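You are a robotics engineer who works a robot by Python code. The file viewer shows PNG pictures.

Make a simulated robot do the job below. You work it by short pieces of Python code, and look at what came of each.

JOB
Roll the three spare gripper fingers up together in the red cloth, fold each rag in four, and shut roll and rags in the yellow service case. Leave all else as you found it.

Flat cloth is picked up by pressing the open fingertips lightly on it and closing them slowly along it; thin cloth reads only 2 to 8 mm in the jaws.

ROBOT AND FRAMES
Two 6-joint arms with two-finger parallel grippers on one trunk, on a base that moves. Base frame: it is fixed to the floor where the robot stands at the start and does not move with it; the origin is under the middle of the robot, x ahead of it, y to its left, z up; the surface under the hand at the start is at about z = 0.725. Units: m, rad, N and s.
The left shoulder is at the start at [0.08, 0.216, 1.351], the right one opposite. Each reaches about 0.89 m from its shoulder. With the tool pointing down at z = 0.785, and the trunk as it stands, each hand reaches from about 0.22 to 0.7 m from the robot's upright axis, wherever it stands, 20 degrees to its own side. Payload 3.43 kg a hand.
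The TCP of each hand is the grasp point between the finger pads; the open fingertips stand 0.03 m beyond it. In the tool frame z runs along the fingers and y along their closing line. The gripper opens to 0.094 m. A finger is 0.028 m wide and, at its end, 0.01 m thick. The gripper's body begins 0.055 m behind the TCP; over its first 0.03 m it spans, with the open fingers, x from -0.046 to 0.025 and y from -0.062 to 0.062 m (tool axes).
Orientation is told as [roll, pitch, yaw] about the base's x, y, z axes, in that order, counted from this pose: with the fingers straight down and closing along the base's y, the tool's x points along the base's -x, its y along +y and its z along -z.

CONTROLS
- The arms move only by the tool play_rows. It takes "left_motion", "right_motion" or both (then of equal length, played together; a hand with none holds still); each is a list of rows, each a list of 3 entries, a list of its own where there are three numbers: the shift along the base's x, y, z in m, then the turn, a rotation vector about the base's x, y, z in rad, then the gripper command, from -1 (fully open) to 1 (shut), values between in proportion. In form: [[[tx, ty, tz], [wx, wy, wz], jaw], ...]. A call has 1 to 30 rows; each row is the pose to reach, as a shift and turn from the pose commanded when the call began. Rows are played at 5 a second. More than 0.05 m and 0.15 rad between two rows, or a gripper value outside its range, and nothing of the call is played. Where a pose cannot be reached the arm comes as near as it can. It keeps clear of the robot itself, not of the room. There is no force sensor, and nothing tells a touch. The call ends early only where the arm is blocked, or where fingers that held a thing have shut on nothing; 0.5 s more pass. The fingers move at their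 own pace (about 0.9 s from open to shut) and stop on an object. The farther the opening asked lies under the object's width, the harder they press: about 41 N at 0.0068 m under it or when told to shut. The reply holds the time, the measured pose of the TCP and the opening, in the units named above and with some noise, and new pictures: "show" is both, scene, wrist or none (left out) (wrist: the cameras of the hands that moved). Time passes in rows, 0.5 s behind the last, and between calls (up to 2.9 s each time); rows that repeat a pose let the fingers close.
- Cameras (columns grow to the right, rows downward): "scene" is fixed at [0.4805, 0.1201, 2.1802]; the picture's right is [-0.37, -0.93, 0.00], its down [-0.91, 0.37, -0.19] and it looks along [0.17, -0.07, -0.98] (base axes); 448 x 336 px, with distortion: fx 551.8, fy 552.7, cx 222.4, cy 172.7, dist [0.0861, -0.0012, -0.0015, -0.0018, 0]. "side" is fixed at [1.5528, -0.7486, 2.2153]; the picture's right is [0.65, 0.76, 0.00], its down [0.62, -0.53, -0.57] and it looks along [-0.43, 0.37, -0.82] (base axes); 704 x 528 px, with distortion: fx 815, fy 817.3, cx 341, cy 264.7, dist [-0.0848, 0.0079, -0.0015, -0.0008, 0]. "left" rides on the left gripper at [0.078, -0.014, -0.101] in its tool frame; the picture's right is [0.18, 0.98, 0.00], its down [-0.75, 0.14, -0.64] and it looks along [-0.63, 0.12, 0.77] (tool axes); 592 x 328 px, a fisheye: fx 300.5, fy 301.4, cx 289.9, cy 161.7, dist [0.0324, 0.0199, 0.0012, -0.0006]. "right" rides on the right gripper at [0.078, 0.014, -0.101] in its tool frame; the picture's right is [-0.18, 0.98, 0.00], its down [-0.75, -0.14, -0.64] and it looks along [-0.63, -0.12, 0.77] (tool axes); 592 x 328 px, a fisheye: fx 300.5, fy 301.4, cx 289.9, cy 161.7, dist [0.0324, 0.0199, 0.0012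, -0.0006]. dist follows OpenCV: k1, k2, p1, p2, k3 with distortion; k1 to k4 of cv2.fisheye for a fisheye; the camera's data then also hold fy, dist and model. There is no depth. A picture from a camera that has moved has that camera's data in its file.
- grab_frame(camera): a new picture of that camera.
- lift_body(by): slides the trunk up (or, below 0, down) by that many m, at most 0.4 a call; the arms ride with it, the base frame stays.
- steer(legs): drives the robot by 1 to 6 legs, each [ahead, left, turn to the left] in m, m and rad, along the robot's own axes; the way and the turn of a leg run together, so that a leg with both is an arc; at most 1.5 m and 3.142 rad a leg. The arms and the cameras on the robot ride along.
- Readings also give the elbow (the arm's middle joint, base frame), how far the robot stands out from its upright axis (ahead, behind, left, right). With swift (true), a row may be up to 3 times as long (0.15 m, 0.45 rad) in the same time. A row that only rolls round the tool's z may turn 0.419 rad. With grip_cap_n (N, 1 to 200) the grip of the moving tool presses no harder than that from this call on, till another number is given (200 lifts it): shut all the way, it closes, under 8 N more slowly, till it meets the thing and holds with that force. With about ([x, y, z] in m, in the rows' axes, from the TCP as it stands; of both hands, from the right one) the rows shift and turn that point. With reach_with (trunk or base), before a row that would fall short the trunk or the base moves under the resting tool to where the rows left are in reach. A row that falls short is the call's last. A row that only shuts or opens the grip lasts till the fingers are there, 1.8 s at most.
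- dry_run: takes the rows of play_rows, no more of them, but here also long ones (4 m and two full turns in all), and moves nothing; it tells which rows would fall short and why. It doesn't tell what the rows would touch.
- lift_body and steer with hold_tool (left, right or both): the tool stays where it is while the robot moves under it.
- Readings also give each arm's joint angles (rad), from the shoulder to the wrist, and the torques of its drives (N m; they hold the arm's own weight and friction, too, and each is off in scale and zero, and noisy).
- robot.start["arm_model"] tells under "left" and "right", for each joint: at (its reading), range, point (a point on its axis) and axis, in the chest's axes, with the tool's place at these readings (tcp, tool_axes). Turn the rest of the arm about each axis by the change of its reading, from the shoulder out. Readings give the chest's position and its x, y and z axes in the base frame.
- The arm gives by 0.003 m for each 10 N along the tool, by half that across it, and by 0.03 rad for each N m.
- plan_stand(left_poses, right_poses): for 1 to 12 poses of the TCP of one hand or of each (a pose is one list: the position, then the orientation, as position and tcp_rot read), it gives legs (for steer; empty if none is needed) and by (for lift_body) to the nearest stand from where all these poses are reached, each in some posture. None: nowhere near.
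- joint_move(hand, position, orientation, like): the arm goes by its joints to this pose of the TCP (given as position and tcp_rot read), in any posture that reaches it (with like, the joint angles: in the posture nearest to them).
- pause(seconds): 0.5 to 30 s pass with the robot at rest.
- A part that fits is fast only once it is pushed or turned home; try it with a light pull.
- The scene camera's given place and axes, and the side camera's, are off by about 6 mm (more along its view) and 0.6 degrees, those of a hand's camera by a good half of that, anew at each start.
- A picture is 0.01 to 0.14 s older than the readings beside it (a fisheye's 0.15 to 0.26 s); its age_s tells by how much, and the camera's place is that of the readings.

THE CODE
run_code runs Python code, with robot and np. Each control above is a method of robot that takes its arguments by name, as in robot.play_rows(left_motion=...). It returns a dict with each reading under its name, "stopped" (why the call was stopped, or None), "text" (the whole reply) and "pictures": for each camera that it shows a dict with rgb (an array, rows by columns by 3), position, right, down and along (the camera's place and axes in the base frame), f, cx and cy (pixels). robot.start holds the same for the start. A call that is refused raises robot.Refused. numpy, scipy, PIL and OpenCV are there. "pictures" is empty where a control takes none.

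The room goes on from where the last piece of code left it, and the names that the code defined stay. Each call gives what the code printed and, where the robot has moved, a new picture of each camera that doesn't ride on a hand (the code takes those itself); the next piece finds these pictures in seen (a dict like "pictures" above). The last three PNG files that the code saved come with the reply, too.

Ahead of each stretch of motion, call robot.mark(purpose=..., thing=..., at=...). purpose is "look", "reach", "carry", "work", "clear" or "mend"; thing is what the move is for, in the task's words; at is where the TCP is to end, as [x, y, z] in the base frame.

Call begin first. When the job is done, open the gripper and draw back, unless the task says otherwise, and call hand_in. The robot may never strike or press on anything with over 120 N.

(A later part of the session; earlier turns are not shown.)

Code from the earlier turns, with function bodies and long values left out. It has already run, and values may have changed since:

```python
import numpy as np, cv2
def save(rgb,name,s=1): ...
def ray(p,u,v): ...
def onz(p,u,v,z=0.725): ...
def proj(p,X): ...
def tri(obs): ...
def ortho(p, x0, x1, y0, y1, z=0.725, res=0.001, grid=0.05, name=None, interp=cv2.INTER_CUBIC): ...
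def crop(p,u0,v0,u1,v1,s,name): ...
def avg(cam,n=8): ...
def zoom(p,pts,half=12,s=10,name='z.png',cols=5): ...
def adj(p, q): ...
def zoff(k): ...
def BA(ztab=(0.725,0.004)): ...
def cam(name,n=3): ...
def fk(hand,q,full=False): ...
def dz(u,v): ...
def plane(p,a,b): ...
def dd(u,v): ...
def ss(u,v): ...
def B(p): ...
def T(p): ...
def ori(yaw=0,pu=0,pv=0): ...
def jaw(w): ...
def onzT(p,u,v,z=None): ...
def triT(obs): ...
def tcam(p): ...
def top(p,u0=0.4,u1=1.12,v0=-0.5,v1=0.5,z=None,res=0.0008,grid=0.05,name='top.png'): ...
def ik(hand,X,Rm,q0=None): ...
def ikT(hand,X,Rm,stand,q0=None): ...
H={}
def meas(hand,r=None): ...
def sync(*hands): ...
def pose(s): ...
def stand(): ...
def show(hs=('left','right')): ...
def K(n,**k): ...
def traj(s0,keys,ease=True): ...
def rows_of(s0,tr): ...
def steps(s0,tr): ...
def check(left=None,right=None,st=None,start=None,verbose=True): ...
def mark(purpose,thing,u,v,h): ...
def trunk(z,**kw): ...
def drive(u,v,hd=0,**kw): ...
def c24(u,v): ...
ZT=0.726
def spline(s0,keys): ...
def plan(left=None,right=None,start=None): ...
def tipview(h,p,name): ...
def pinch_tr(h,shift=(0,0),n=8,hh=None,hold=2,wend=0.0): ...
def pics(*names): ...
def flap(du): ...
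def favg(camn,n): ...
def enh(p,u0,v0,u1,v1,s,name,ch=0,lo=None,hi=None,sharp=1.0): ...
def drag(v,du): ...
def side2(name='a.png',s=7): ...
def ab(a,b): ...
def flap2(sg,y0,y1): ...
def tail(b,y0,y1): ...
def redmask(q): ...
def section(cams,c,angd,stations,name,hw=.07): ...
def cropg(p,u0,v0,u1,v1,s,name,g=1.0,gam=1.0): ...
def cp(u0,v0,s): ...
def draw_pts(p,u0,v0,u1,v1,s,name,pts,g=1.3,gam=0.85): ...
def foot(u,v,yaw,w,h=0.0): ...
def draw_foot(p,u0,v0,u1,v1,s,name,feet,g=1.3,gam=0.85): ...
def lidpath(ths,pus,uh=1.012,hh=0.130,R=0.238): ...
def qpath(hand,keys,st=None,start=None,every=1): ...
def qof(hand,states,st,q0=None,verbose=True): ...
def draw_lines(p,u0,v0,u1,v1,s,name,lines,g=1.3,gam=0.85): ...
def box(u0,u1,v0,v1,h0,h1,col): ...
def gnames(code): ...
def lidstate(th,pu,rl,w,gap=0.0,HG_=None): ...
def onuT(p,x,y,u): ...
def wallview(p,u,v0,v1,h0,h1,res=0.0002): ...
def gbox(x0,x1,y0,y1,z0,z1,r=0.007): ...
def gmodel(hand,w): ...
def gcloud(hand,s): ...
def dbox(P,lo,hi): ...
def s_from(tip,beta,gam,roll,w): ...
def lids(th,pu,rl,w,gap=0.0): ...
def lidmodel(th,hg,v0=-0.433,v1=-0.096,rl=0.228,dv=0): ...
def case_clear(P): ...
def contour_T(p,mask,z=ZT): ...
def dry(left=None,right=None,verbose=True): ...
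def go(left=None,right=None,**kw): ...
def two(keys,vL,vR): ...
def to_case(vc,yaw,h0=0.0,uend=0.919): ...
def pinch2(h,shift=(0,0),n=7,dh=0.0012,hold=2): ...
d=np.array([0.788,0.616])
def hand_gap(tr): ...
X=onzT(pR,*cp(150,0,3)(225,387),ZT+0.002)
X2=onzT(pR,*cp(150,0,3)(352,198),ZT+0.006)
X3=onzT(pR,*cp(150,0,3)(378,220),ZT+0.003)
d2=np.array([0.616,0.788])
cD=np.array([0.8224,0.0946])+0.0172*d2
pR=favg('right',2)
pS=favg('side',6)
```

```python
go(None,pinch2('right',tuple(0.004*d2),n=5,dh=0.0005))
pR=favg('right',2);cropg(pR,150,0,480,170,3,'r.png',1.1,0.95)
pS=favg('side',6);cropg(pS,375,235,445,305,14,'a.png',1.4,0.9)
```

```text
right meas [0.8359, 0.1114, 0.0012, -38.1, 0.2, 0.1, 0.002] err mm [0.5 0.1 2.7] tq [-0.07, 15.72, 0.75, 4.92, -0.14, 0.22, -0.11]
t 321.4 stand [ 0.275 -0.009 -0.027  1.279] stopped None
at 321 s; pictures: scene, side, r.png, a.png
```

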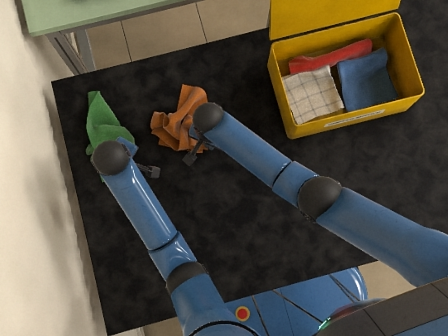

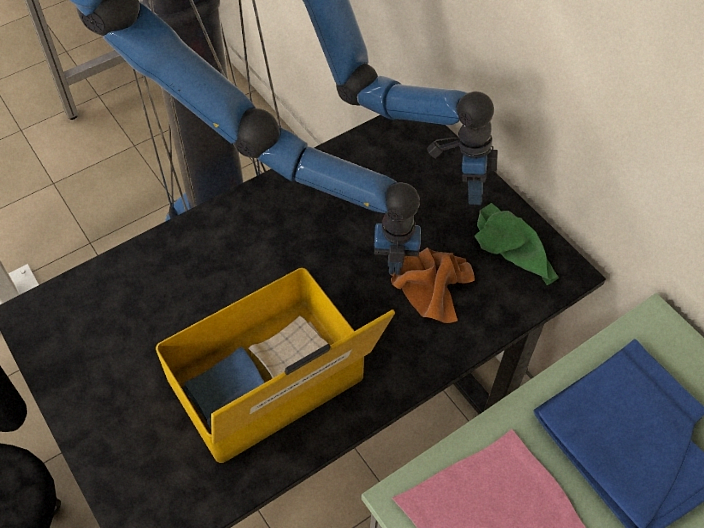

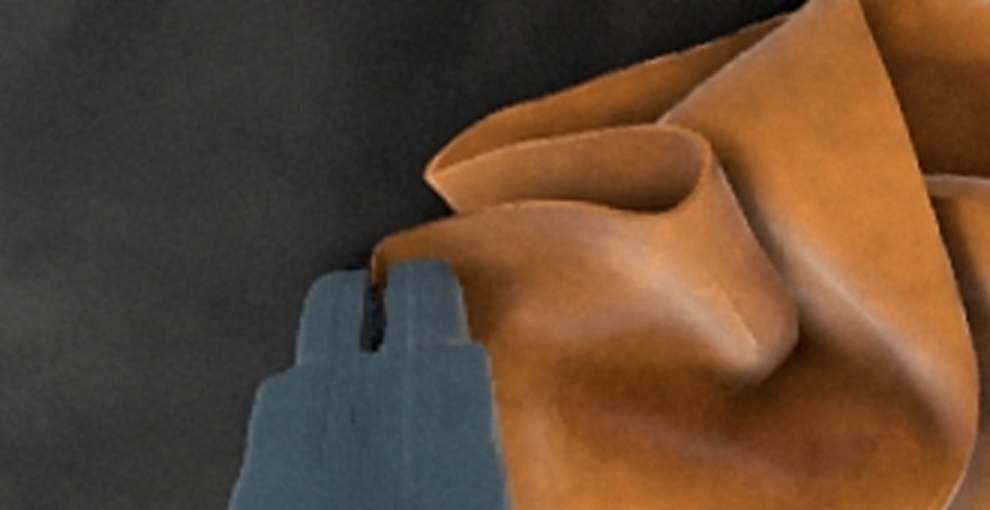

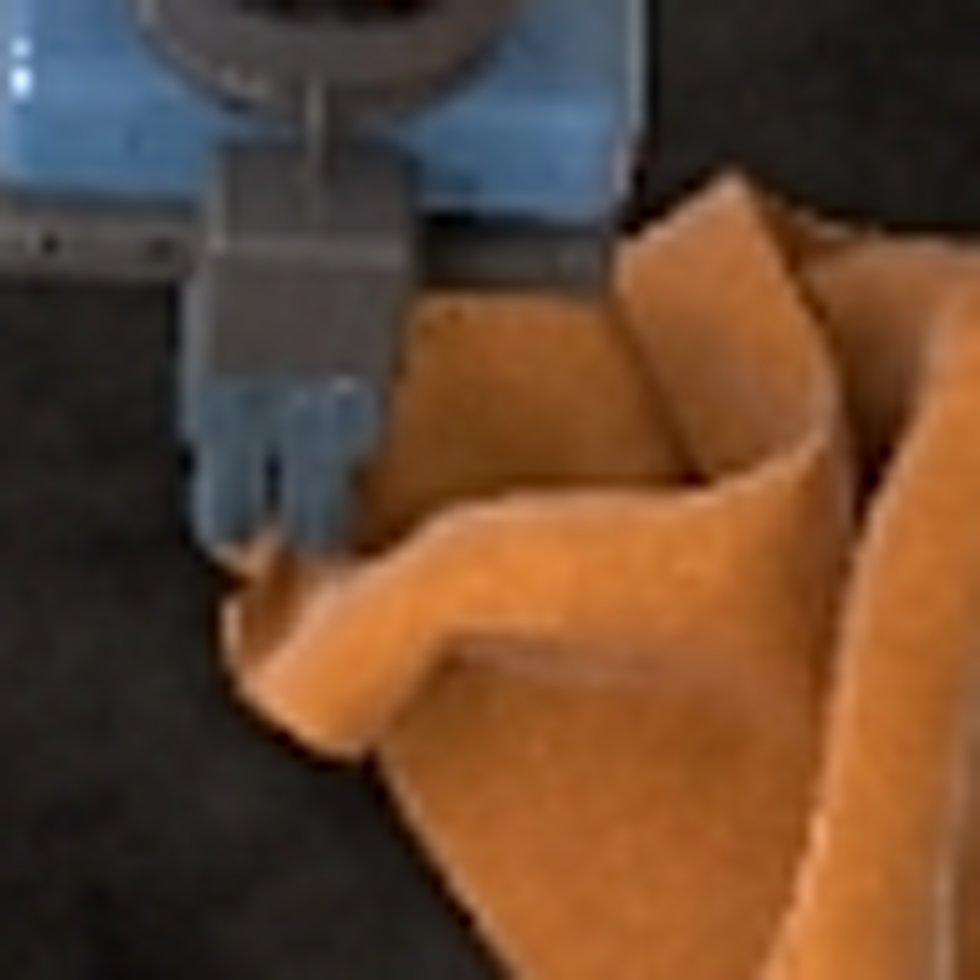

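```python
Rk=[K(2,u=0.83,v=0.103,h=0.02),K(6,u=0.765,v=0.012,h=0.065,yaw=-35,pu=4)]
print(check(None,Rk))
mark('work','orange rag',0.765,0.012,0.065)
go(None,Rk)
pS=favg('side',10);cropg(pS,330,205,490,335,7,'a.png',1.4,0.9)
pC=favg('scene',10);cropg(pC,135,75,255,185,9,'b.png',1.25,1.0)
pR=favg('right',3);cropg(pR,0,0,592,328,2,'r.png',1.1,0.95)
```

```text
right rows 8 step 0.025 0.020 unreach [] 0.0 elbowq 0.75..1.61 wristq -1.87 roll 1.14..1.27 elbow zmin 0.95 vmax -0.07
True
right meas [0.7646, 0.0123, 0.0653, -35.2, 4.1, -0.1, 0.002] err mm [-0.4  0.3  0.3] tq [-0.11, 12.97, 0.81, 6.52, -0.27, 0.12, -0.11]
t 323.5 stand [ 0.276 -0.009 -0.021  1.279] stopped None
at 324 s; pictures: scene, side, a.png, b.png, r.png
```

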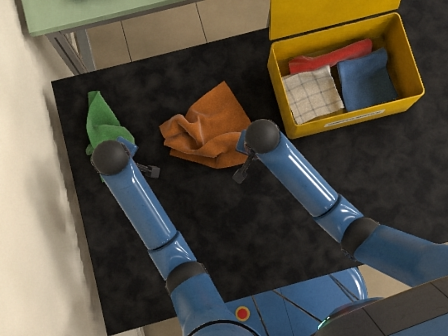

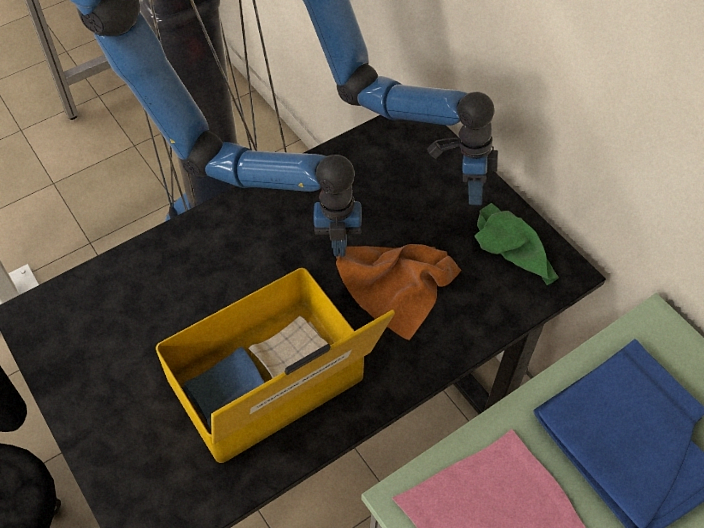

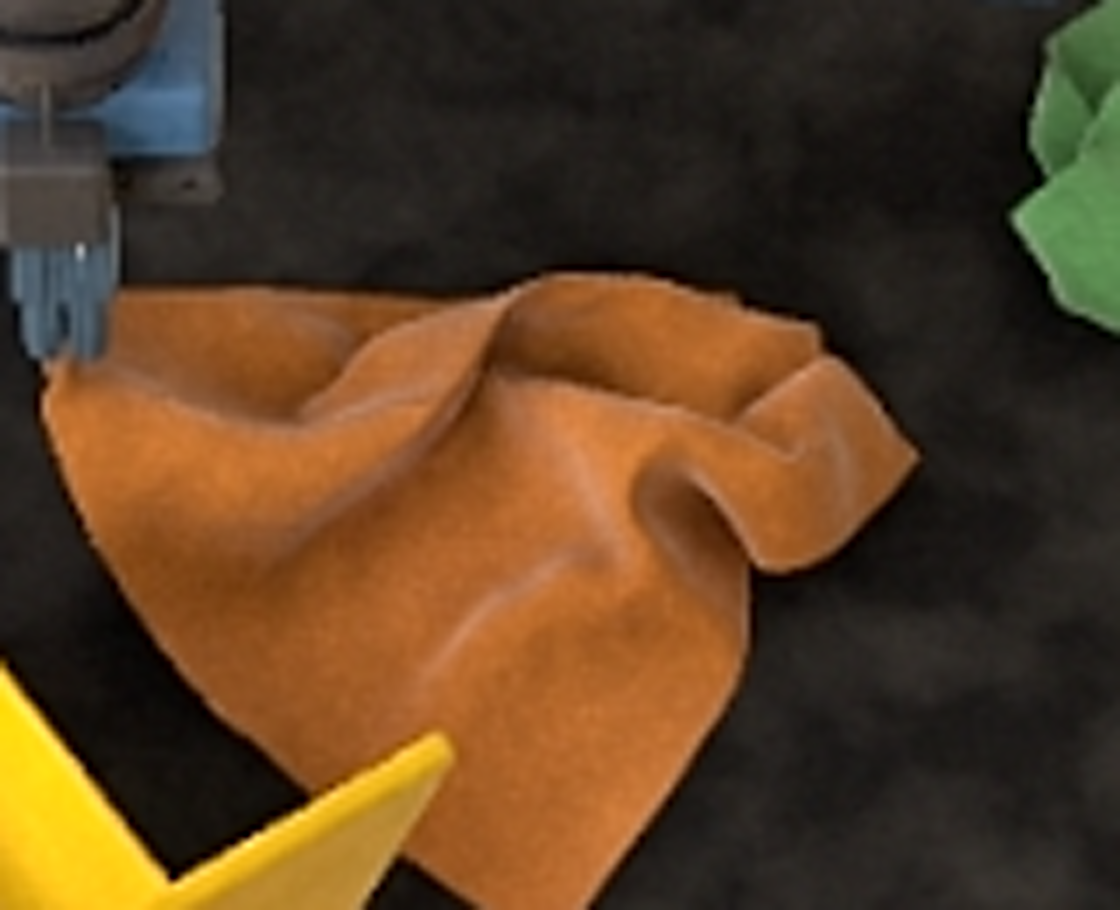

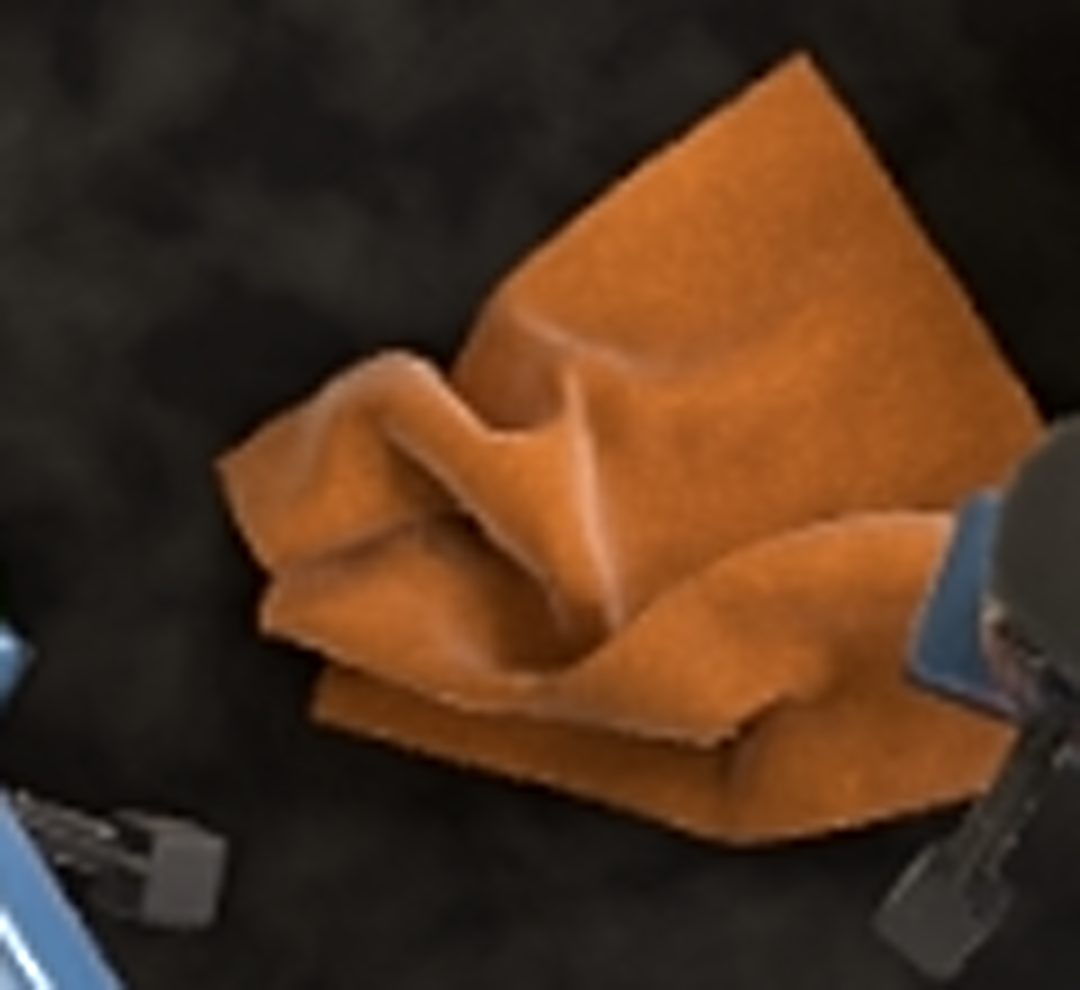

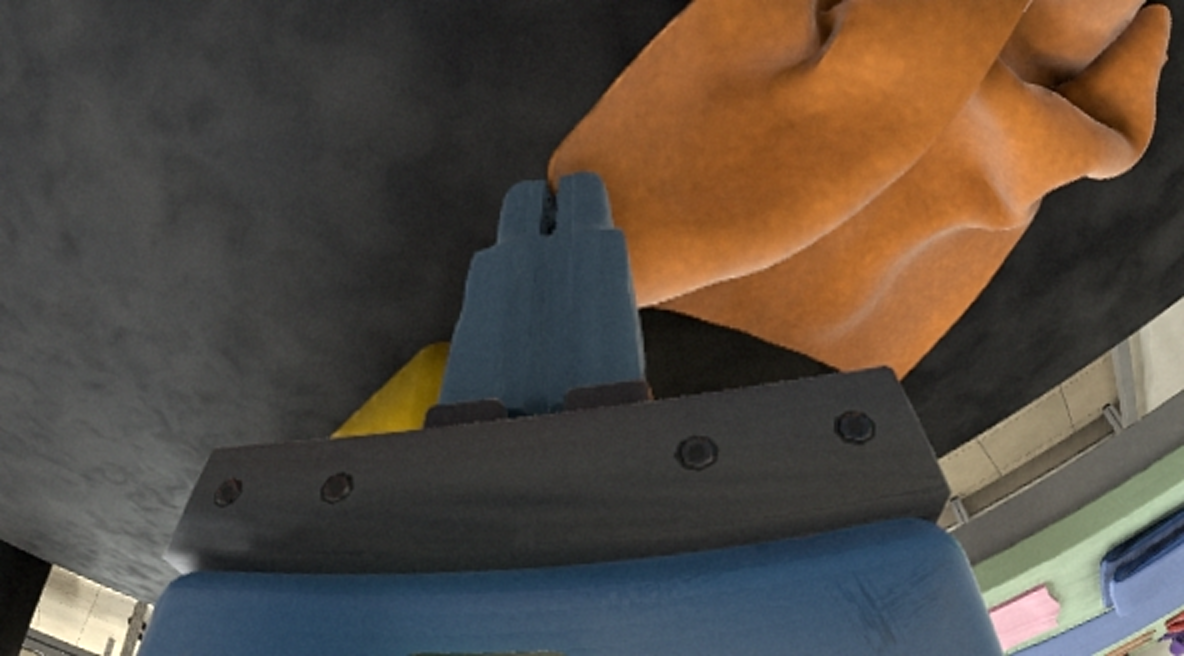

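```python
Rk=[K(6,u=0.64,v=-0.05,h=0.075,yaw=-30,pu=12)]
print(check(None,Rk))
mark('work','orange rag',0.64,-0.05,0.075)
go(None,Rk)
pS=favg('side',10);cropg(pS,270,180,450,335,6,'a.png',1.4,0.9)
pC=favg('scene',10);top(pC,0.55,1.0,-0.15,0.35,z=ZT+0.003,res=0.0005,name='top.png')
```

```text
right rows 6 step 0.030 0.034 unreach [] 0.0 elbowq 1.70..2.17 wristq -1.91 roll 1.11..1.13 elbow zmin 0.91 vmax -0.16
True
right meas [0.6393, -0.0504, 0.0751, -30.3, 12.0, -0.0, 0.002] err mm [-0.7 -0.4  0.1] tq [0.5, 4.85, 0.77, 6.25, -0.2, 0.2, -0.16]
t 325.2 stand [ 0.275 -0.009 -0.021  1.279] stopped None
at 325 s; pictures: scene, side, a.png, top.png
```

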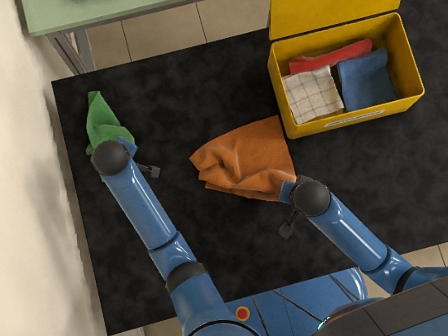

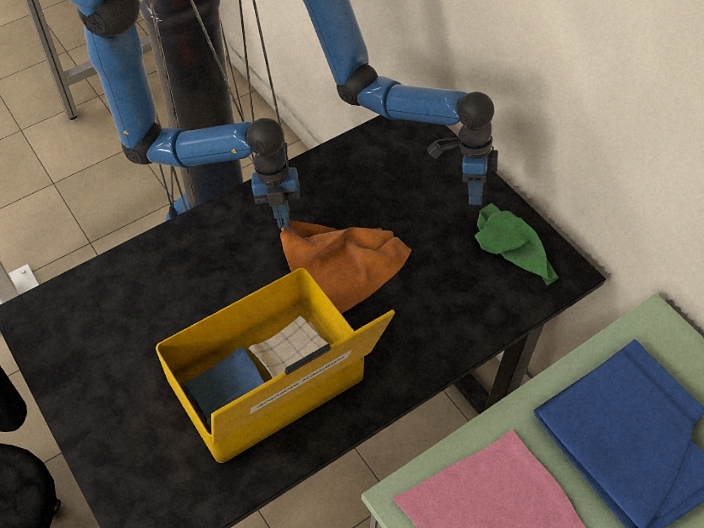

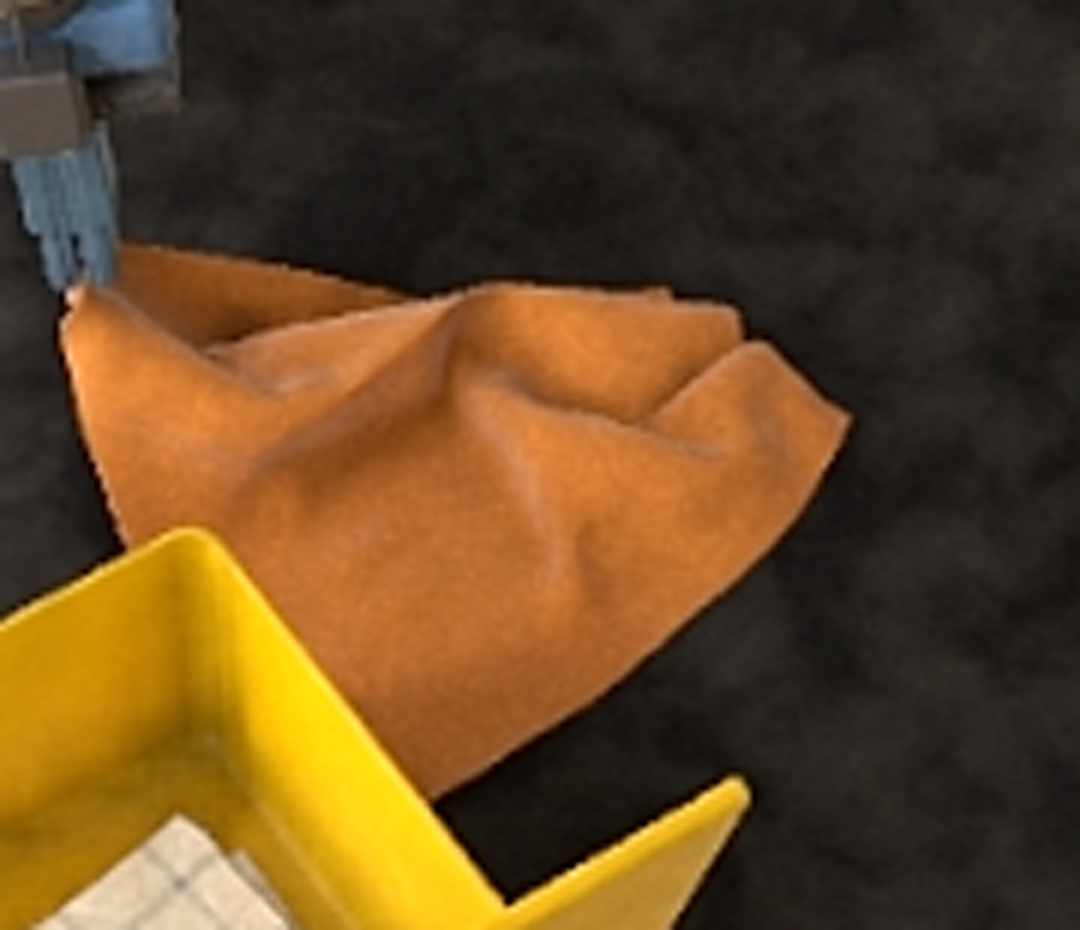

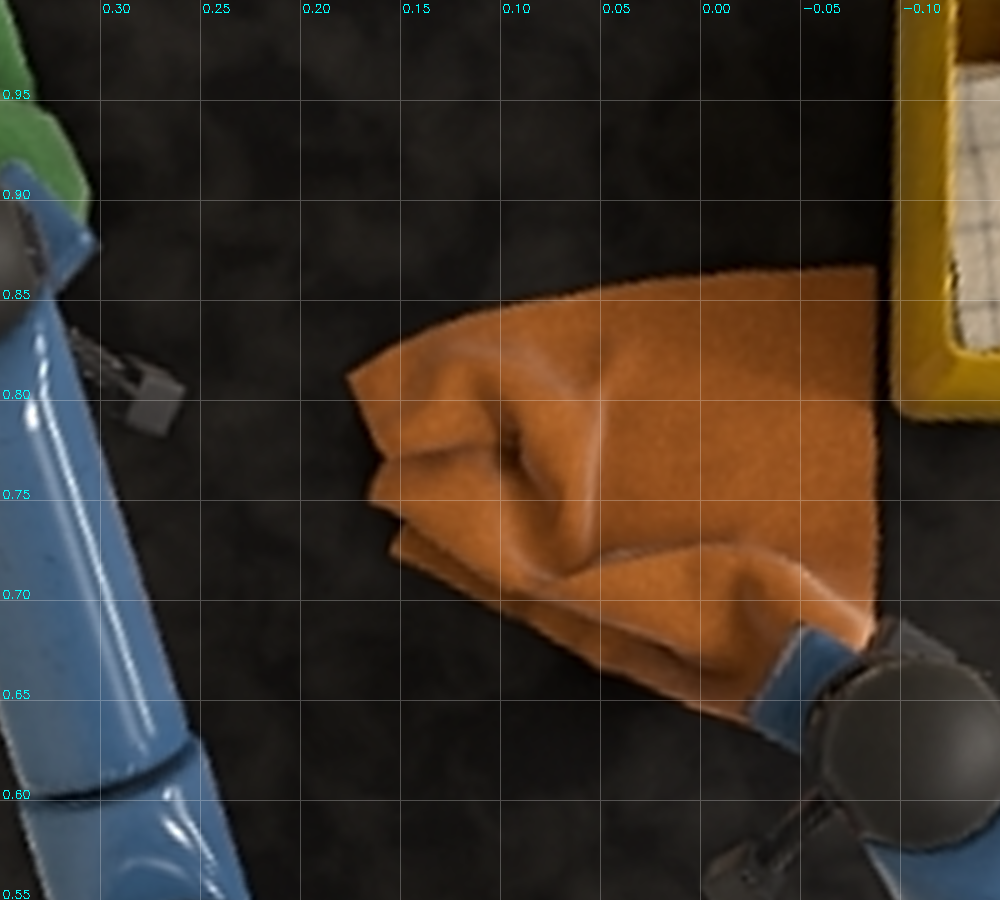

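```python
e=np.array([-0.47,-0.883]);nrm=np.array([0.883,-0.47])
cC=np.array([0.723,0.155])+0.022*e-0.003*nrm;print(cC)
Lk=[K(5,u=0.76,v=0.24,h=0.08,yaw=12,pu=8,w=0.028),K(5,u=cC[0],v=cC[1],h=0.035,yaw=-28,pu=0,pv=0)]
print(check(Lk,None),dry(Lk,None))
tr,n=plan(Lk,None);tr['right']=[H['right']]*len(tr['left']);print(min(hand_gap(tr)))
mark('reach','orange rag',cC[0],cC[1],0.035)
go(Lk,None)
pL=favg('left',6);draw_foot(pL,150,0,450,190,4,'l.png',[(cC[0],cC[1],-28,0.028,0.001)],1.2,0.95)
```

```text
[0.710011 0.136984]
left rows 12 step 0.024 0.142 unreach [] 0.0 elbowq 1.75..1.96 wristq -1.94 roll -0.30..0.46 elbow zmin 0.92 vmax 0.24
dry: every row is in reach
True True
0.098
left meas [0.7103, 0.1375, 0.0345, -28.0, -0.3, 0.0, 0.027] err mm [ 0.3  0.5 -0.5] tq [-0.47, 9.25, 0.15, 6.98, -0.05, -0.11, 0.02]
t 328.3 stand [ 0.276 -0.009 -0.027  1.279] stopped None
at 328 s; pictures: scene, side, l.png
```

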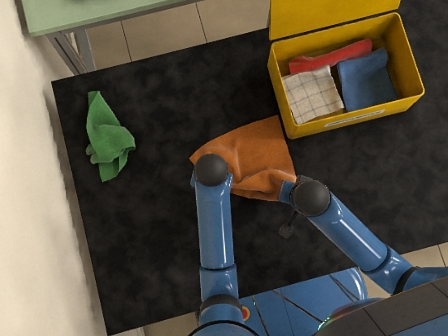

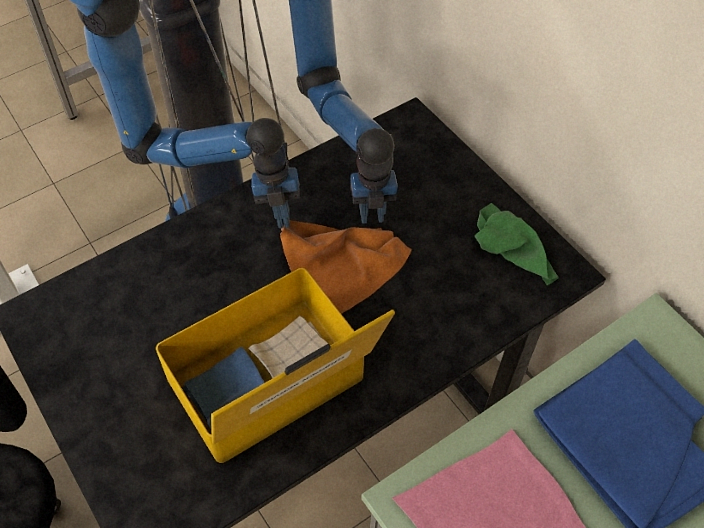

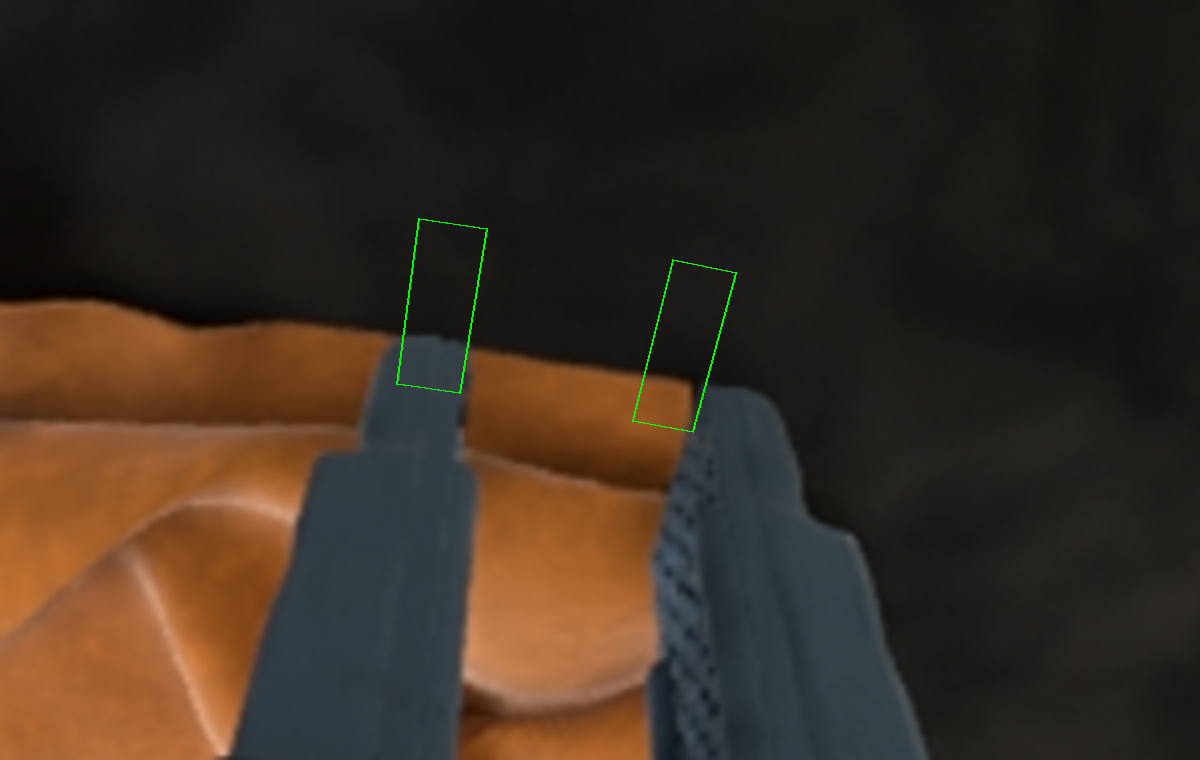

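```python
c=cp(150,0,4)
P0=onzT(pL,*c(692,380),ZT+0.001)[:2];P1=onzT(pL,*c(290,322),ZT+0.001)[:2];e=(P1-P0)/np.linalg.norm(P1-P0);nrm=np.array([-e[1],e[0]]);print(P0,e,nrm)
yw=np.degrees(np.arctan2(e[0],-e[1]));print(yw)
c0=P0+0.0225*e-0.005*nrm;c1=P0+0.0225*e+0.002*nrm
mark('reach','orange rag',c1[0],c1[1],-0.0018)
go([K(2,u=c0[0],v=c0[1],h=0.008,yaw=yw,w=0.027),K(1,h=0.004),K(1,u=c1[0],v=c1[1],h=0.0032),K(2,h=-0.0018)],None)
pL=favg('left',4);cropg(pL,150,0,450,190,4,'l.png',1.2,0.95)
pS=favg('side',8);cropg(pS,335,195,425,275,12,'a.png',1.4,0.9)
```

```text
[0.72454109 0.15370141] [-0.45782847 -0.88904055] [ 0.88904055 -0.45782847]
-27.247071127669486
left meas [0.7164, 0.1331, 0.0004, -27.5, -0.0, 0.2, 0.027] err mm [0.4 0.3 2.2] tq [0.08, 7.74, 0.06, 4.93, 0.08, 0.2, -0.04]
t 329.8 stand [ 0.275 -0.009 -0.021  1.279] stopped None
at 330 s; pictures: scene, side, l.png, a.png
```

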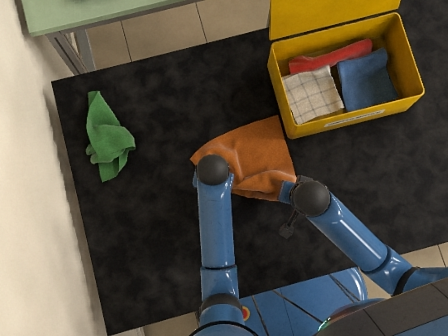

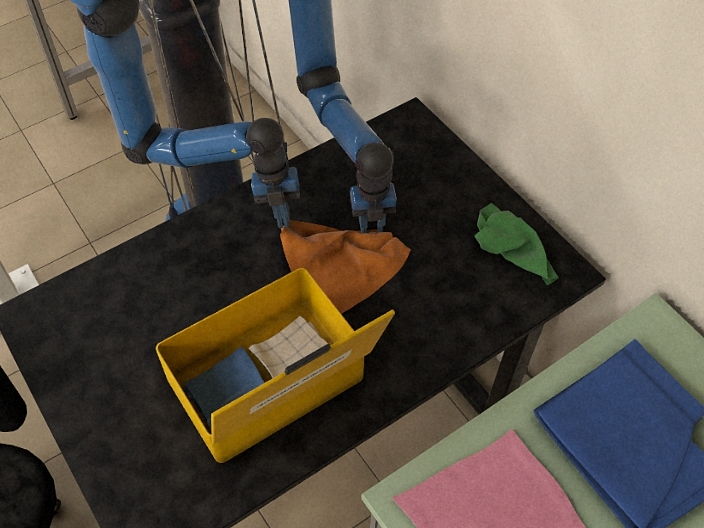

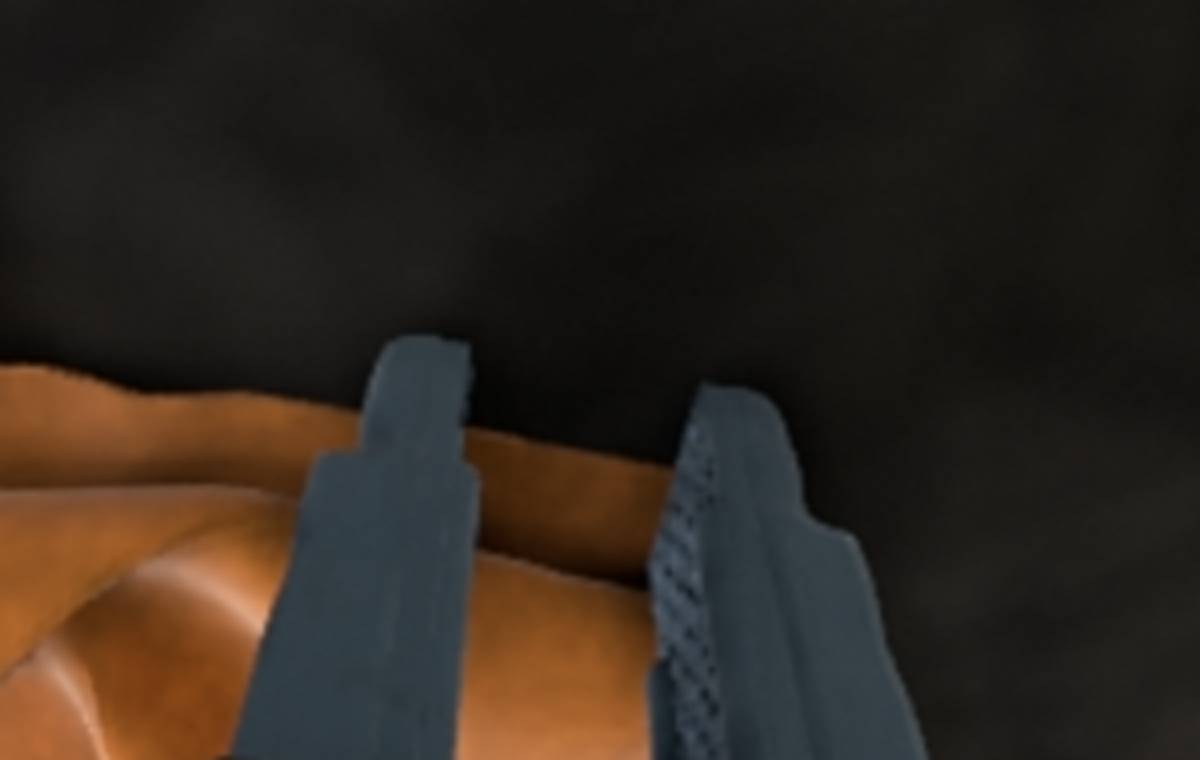

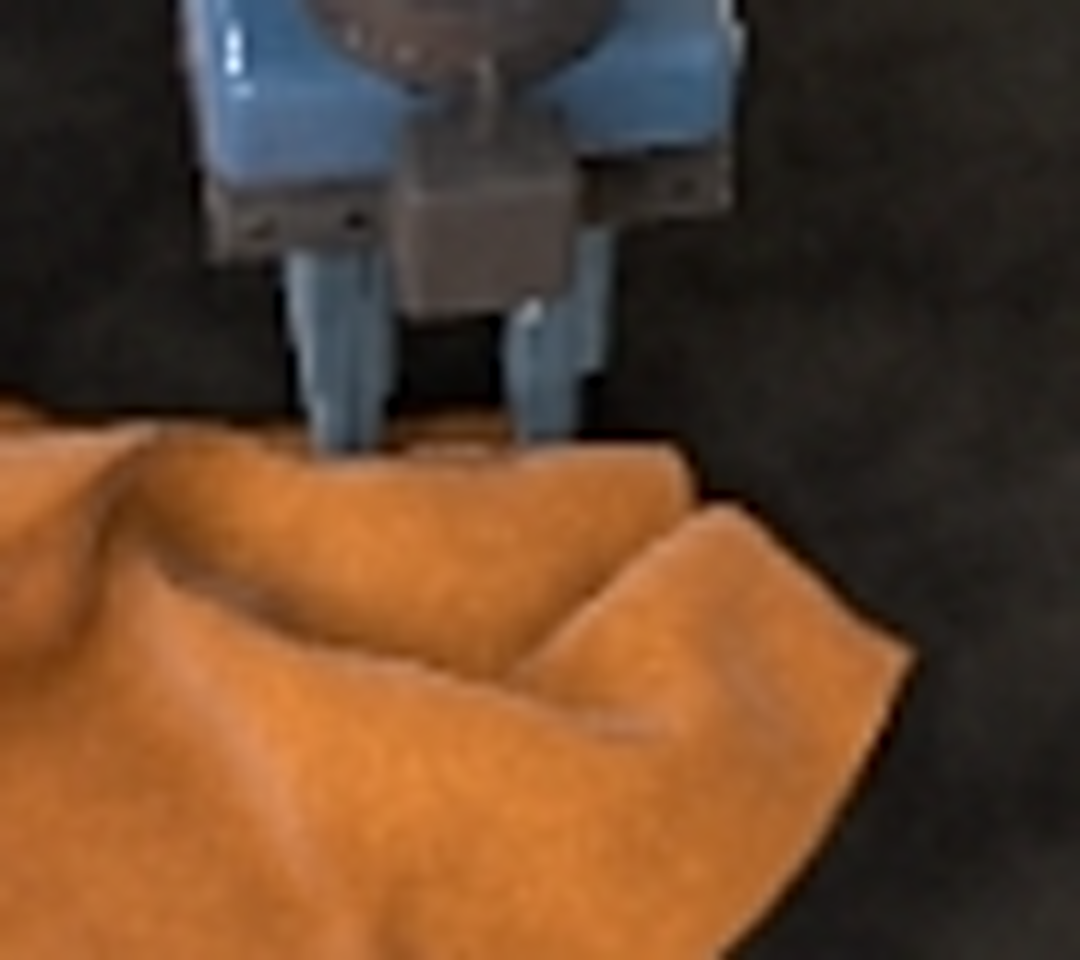

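```python
go(pinch2('left',tuple(0.009*e),n=5,dh=0.0005),None)
pL=favg('left',4);cropg(pL,150,0,450,190,4,'l.png',1.2,0.95)
pS=favg('side',8);cropg(pS,335,195,425,275,12,'a.png',1.4,0.9)
```

```text
left meas [0.7131, 0.125, 0.0004, -27.3, 0.3, -0.0, 0.002] err mm [1.2 0.2 1.7] tq [0.2, 6.47, 0.13, 5.51, 0.12, -0.14, -0.01]
t 331.3 stand [ 0.275 -0.009 -0.027  1.279] stopped None
at 331 s; pictures: scene, side, l.png, a.png
```

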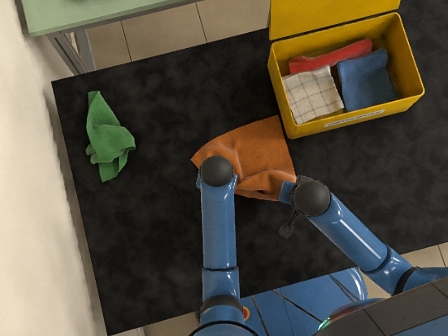

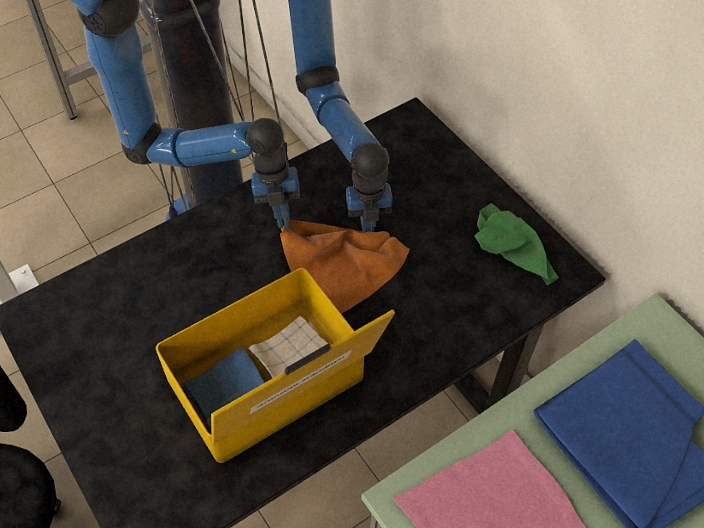

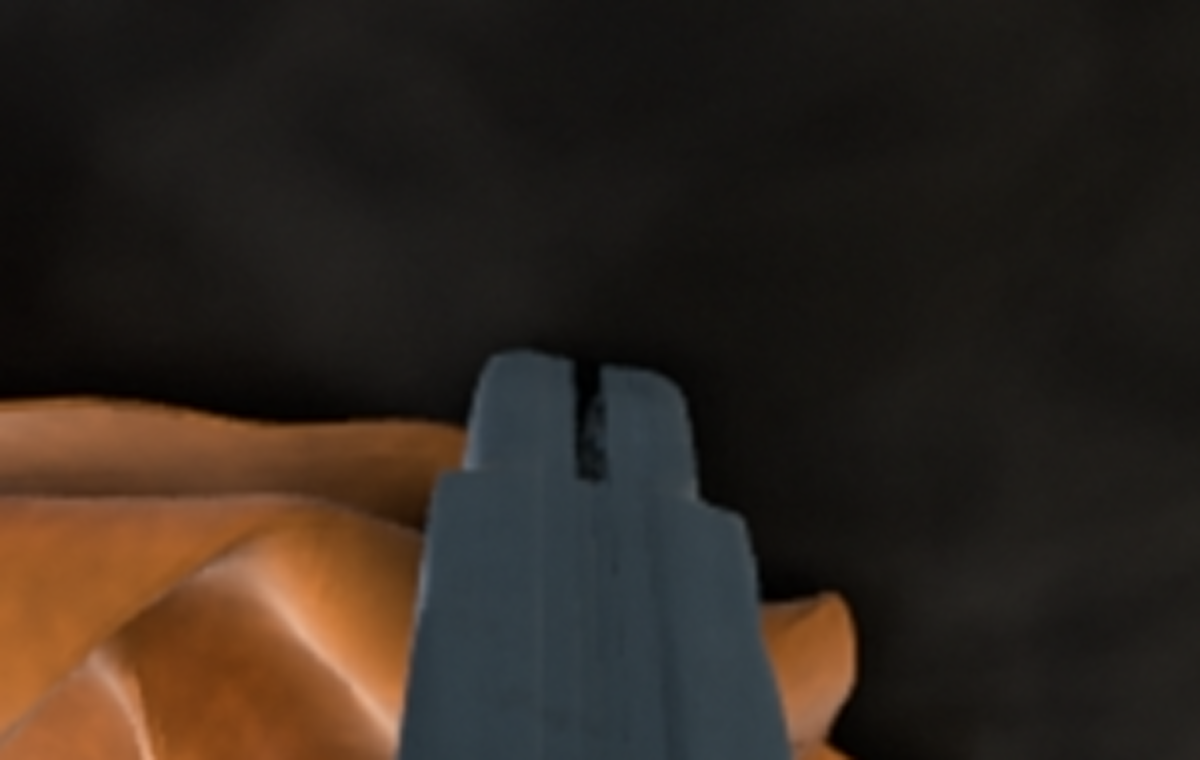

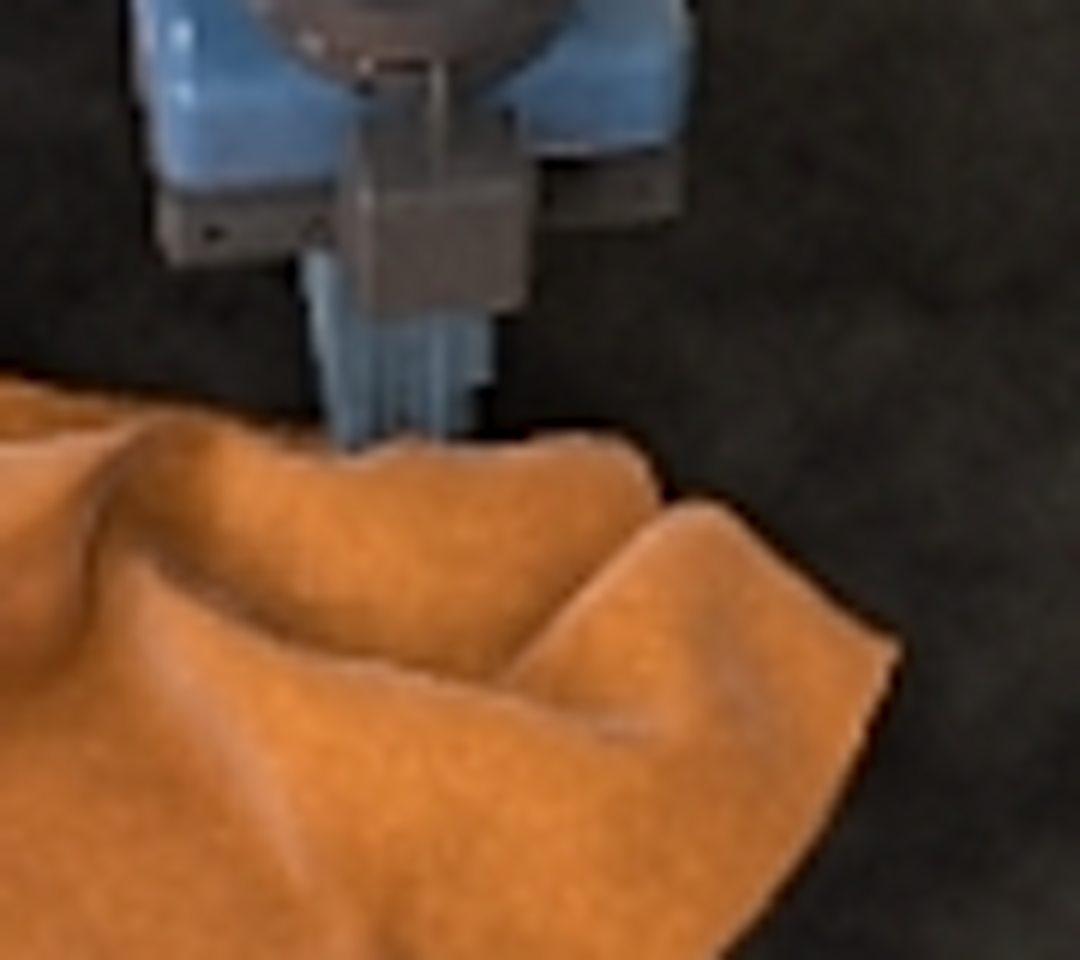

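```python
Lk=[K(2,u=0.703,v=0.128,h=0.02,pu=3),K(5,u=0.66,v=0.165,h=0.095,yaw=0,pu=16)]
Rk=[K(2,u=0.642,h=0.078),K(5,u=0.66,v=-0.045,h=0.095,yaw=-35,pu=16)]
print(check(Lk,Rk),dry(Lk,Rk))
tr,n=plan(Lk,Rk);print(hand_gap(tr),[float(round(np.linalg.norm(a[:3]-b[:3]),3)) for a,b in zip(tr['left'],tr['right'])])
mark('work','orange rag',0.66,0.06,0.29)
go(Lk,Rk)
trunk(1.48)
pS=favg('side',8);cropg(pS,250,120,450,320,5,'a.png',1.4,0.9)
pR=favg('right',3);cropg(pR,0,0,592,328,2,'r.png',1.1,0.95)
pL=favg('left',3);cropg(pL,0,0,592,328,2,'l.png',1.1,0.95)
```

```text
left rows 7 step 0.023 0.143 unreach [] 0.0 elbowq 1.84..2.34 wristq -1.85 roll -0.25..0.15 elbow zmin 0.92 vmax 0.21
right rows 7 step 0.006 0.031 unreach [] 0.0 elbowq 2.17..2.19 wristq -1.90 roll 1.10..1.18 elbow zmin 0.91 vmax -0.22
dry: every row is in reach
True True
[0.088, 0.084, 0.081, 0.08, 0.085, 0.084, 0.082] [0.2, 0.197, 0.195, 0.196, 0.2, 0.206, 0.21]
left meas [0.66, 0.1654, 0.0951, 0.3, 15.9, 0.4, 0.0022] err mm [0.  0.4 0.1] tq [-0.46, 3.78, 0.15, 6.71, -0.18, 0.21, 0.07]
right meas [0.6595, -0.0453, 0.0948, -35.0, 16.1, -0.0, 0.002] err mm [-0.5 -0.3 -0.2] tq [0.05, 5.73, 0.78, 6.61, -0.36, 0.3, -0.1]
t 333.2 stand [ 0.276 -0.009 -0.027  1.279] stopped None
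left meas [0.6605, 0.1655, 0.2946, 0.2, 15.8, 0.3, 0.0022] err mm [0. 0. 0.] tq [-0.02, 4.42, 0.37, 7.25, -0.08, 0.25, -0.01]
right meas [0.6601, -0.045, 0.2952, -35.0, 16.1, -0.0, 0.002] err mm [0. 0. 0.] tq [0.17, 6.27, 0.75, 6.94, -0.35, 0.2, -0.15]
t 336.5 stand [ 0.276 -0.009 -0.027  1.48 ] stopped None
at 339 s; pictures: scene, side, a.png, r.png, l.png
```

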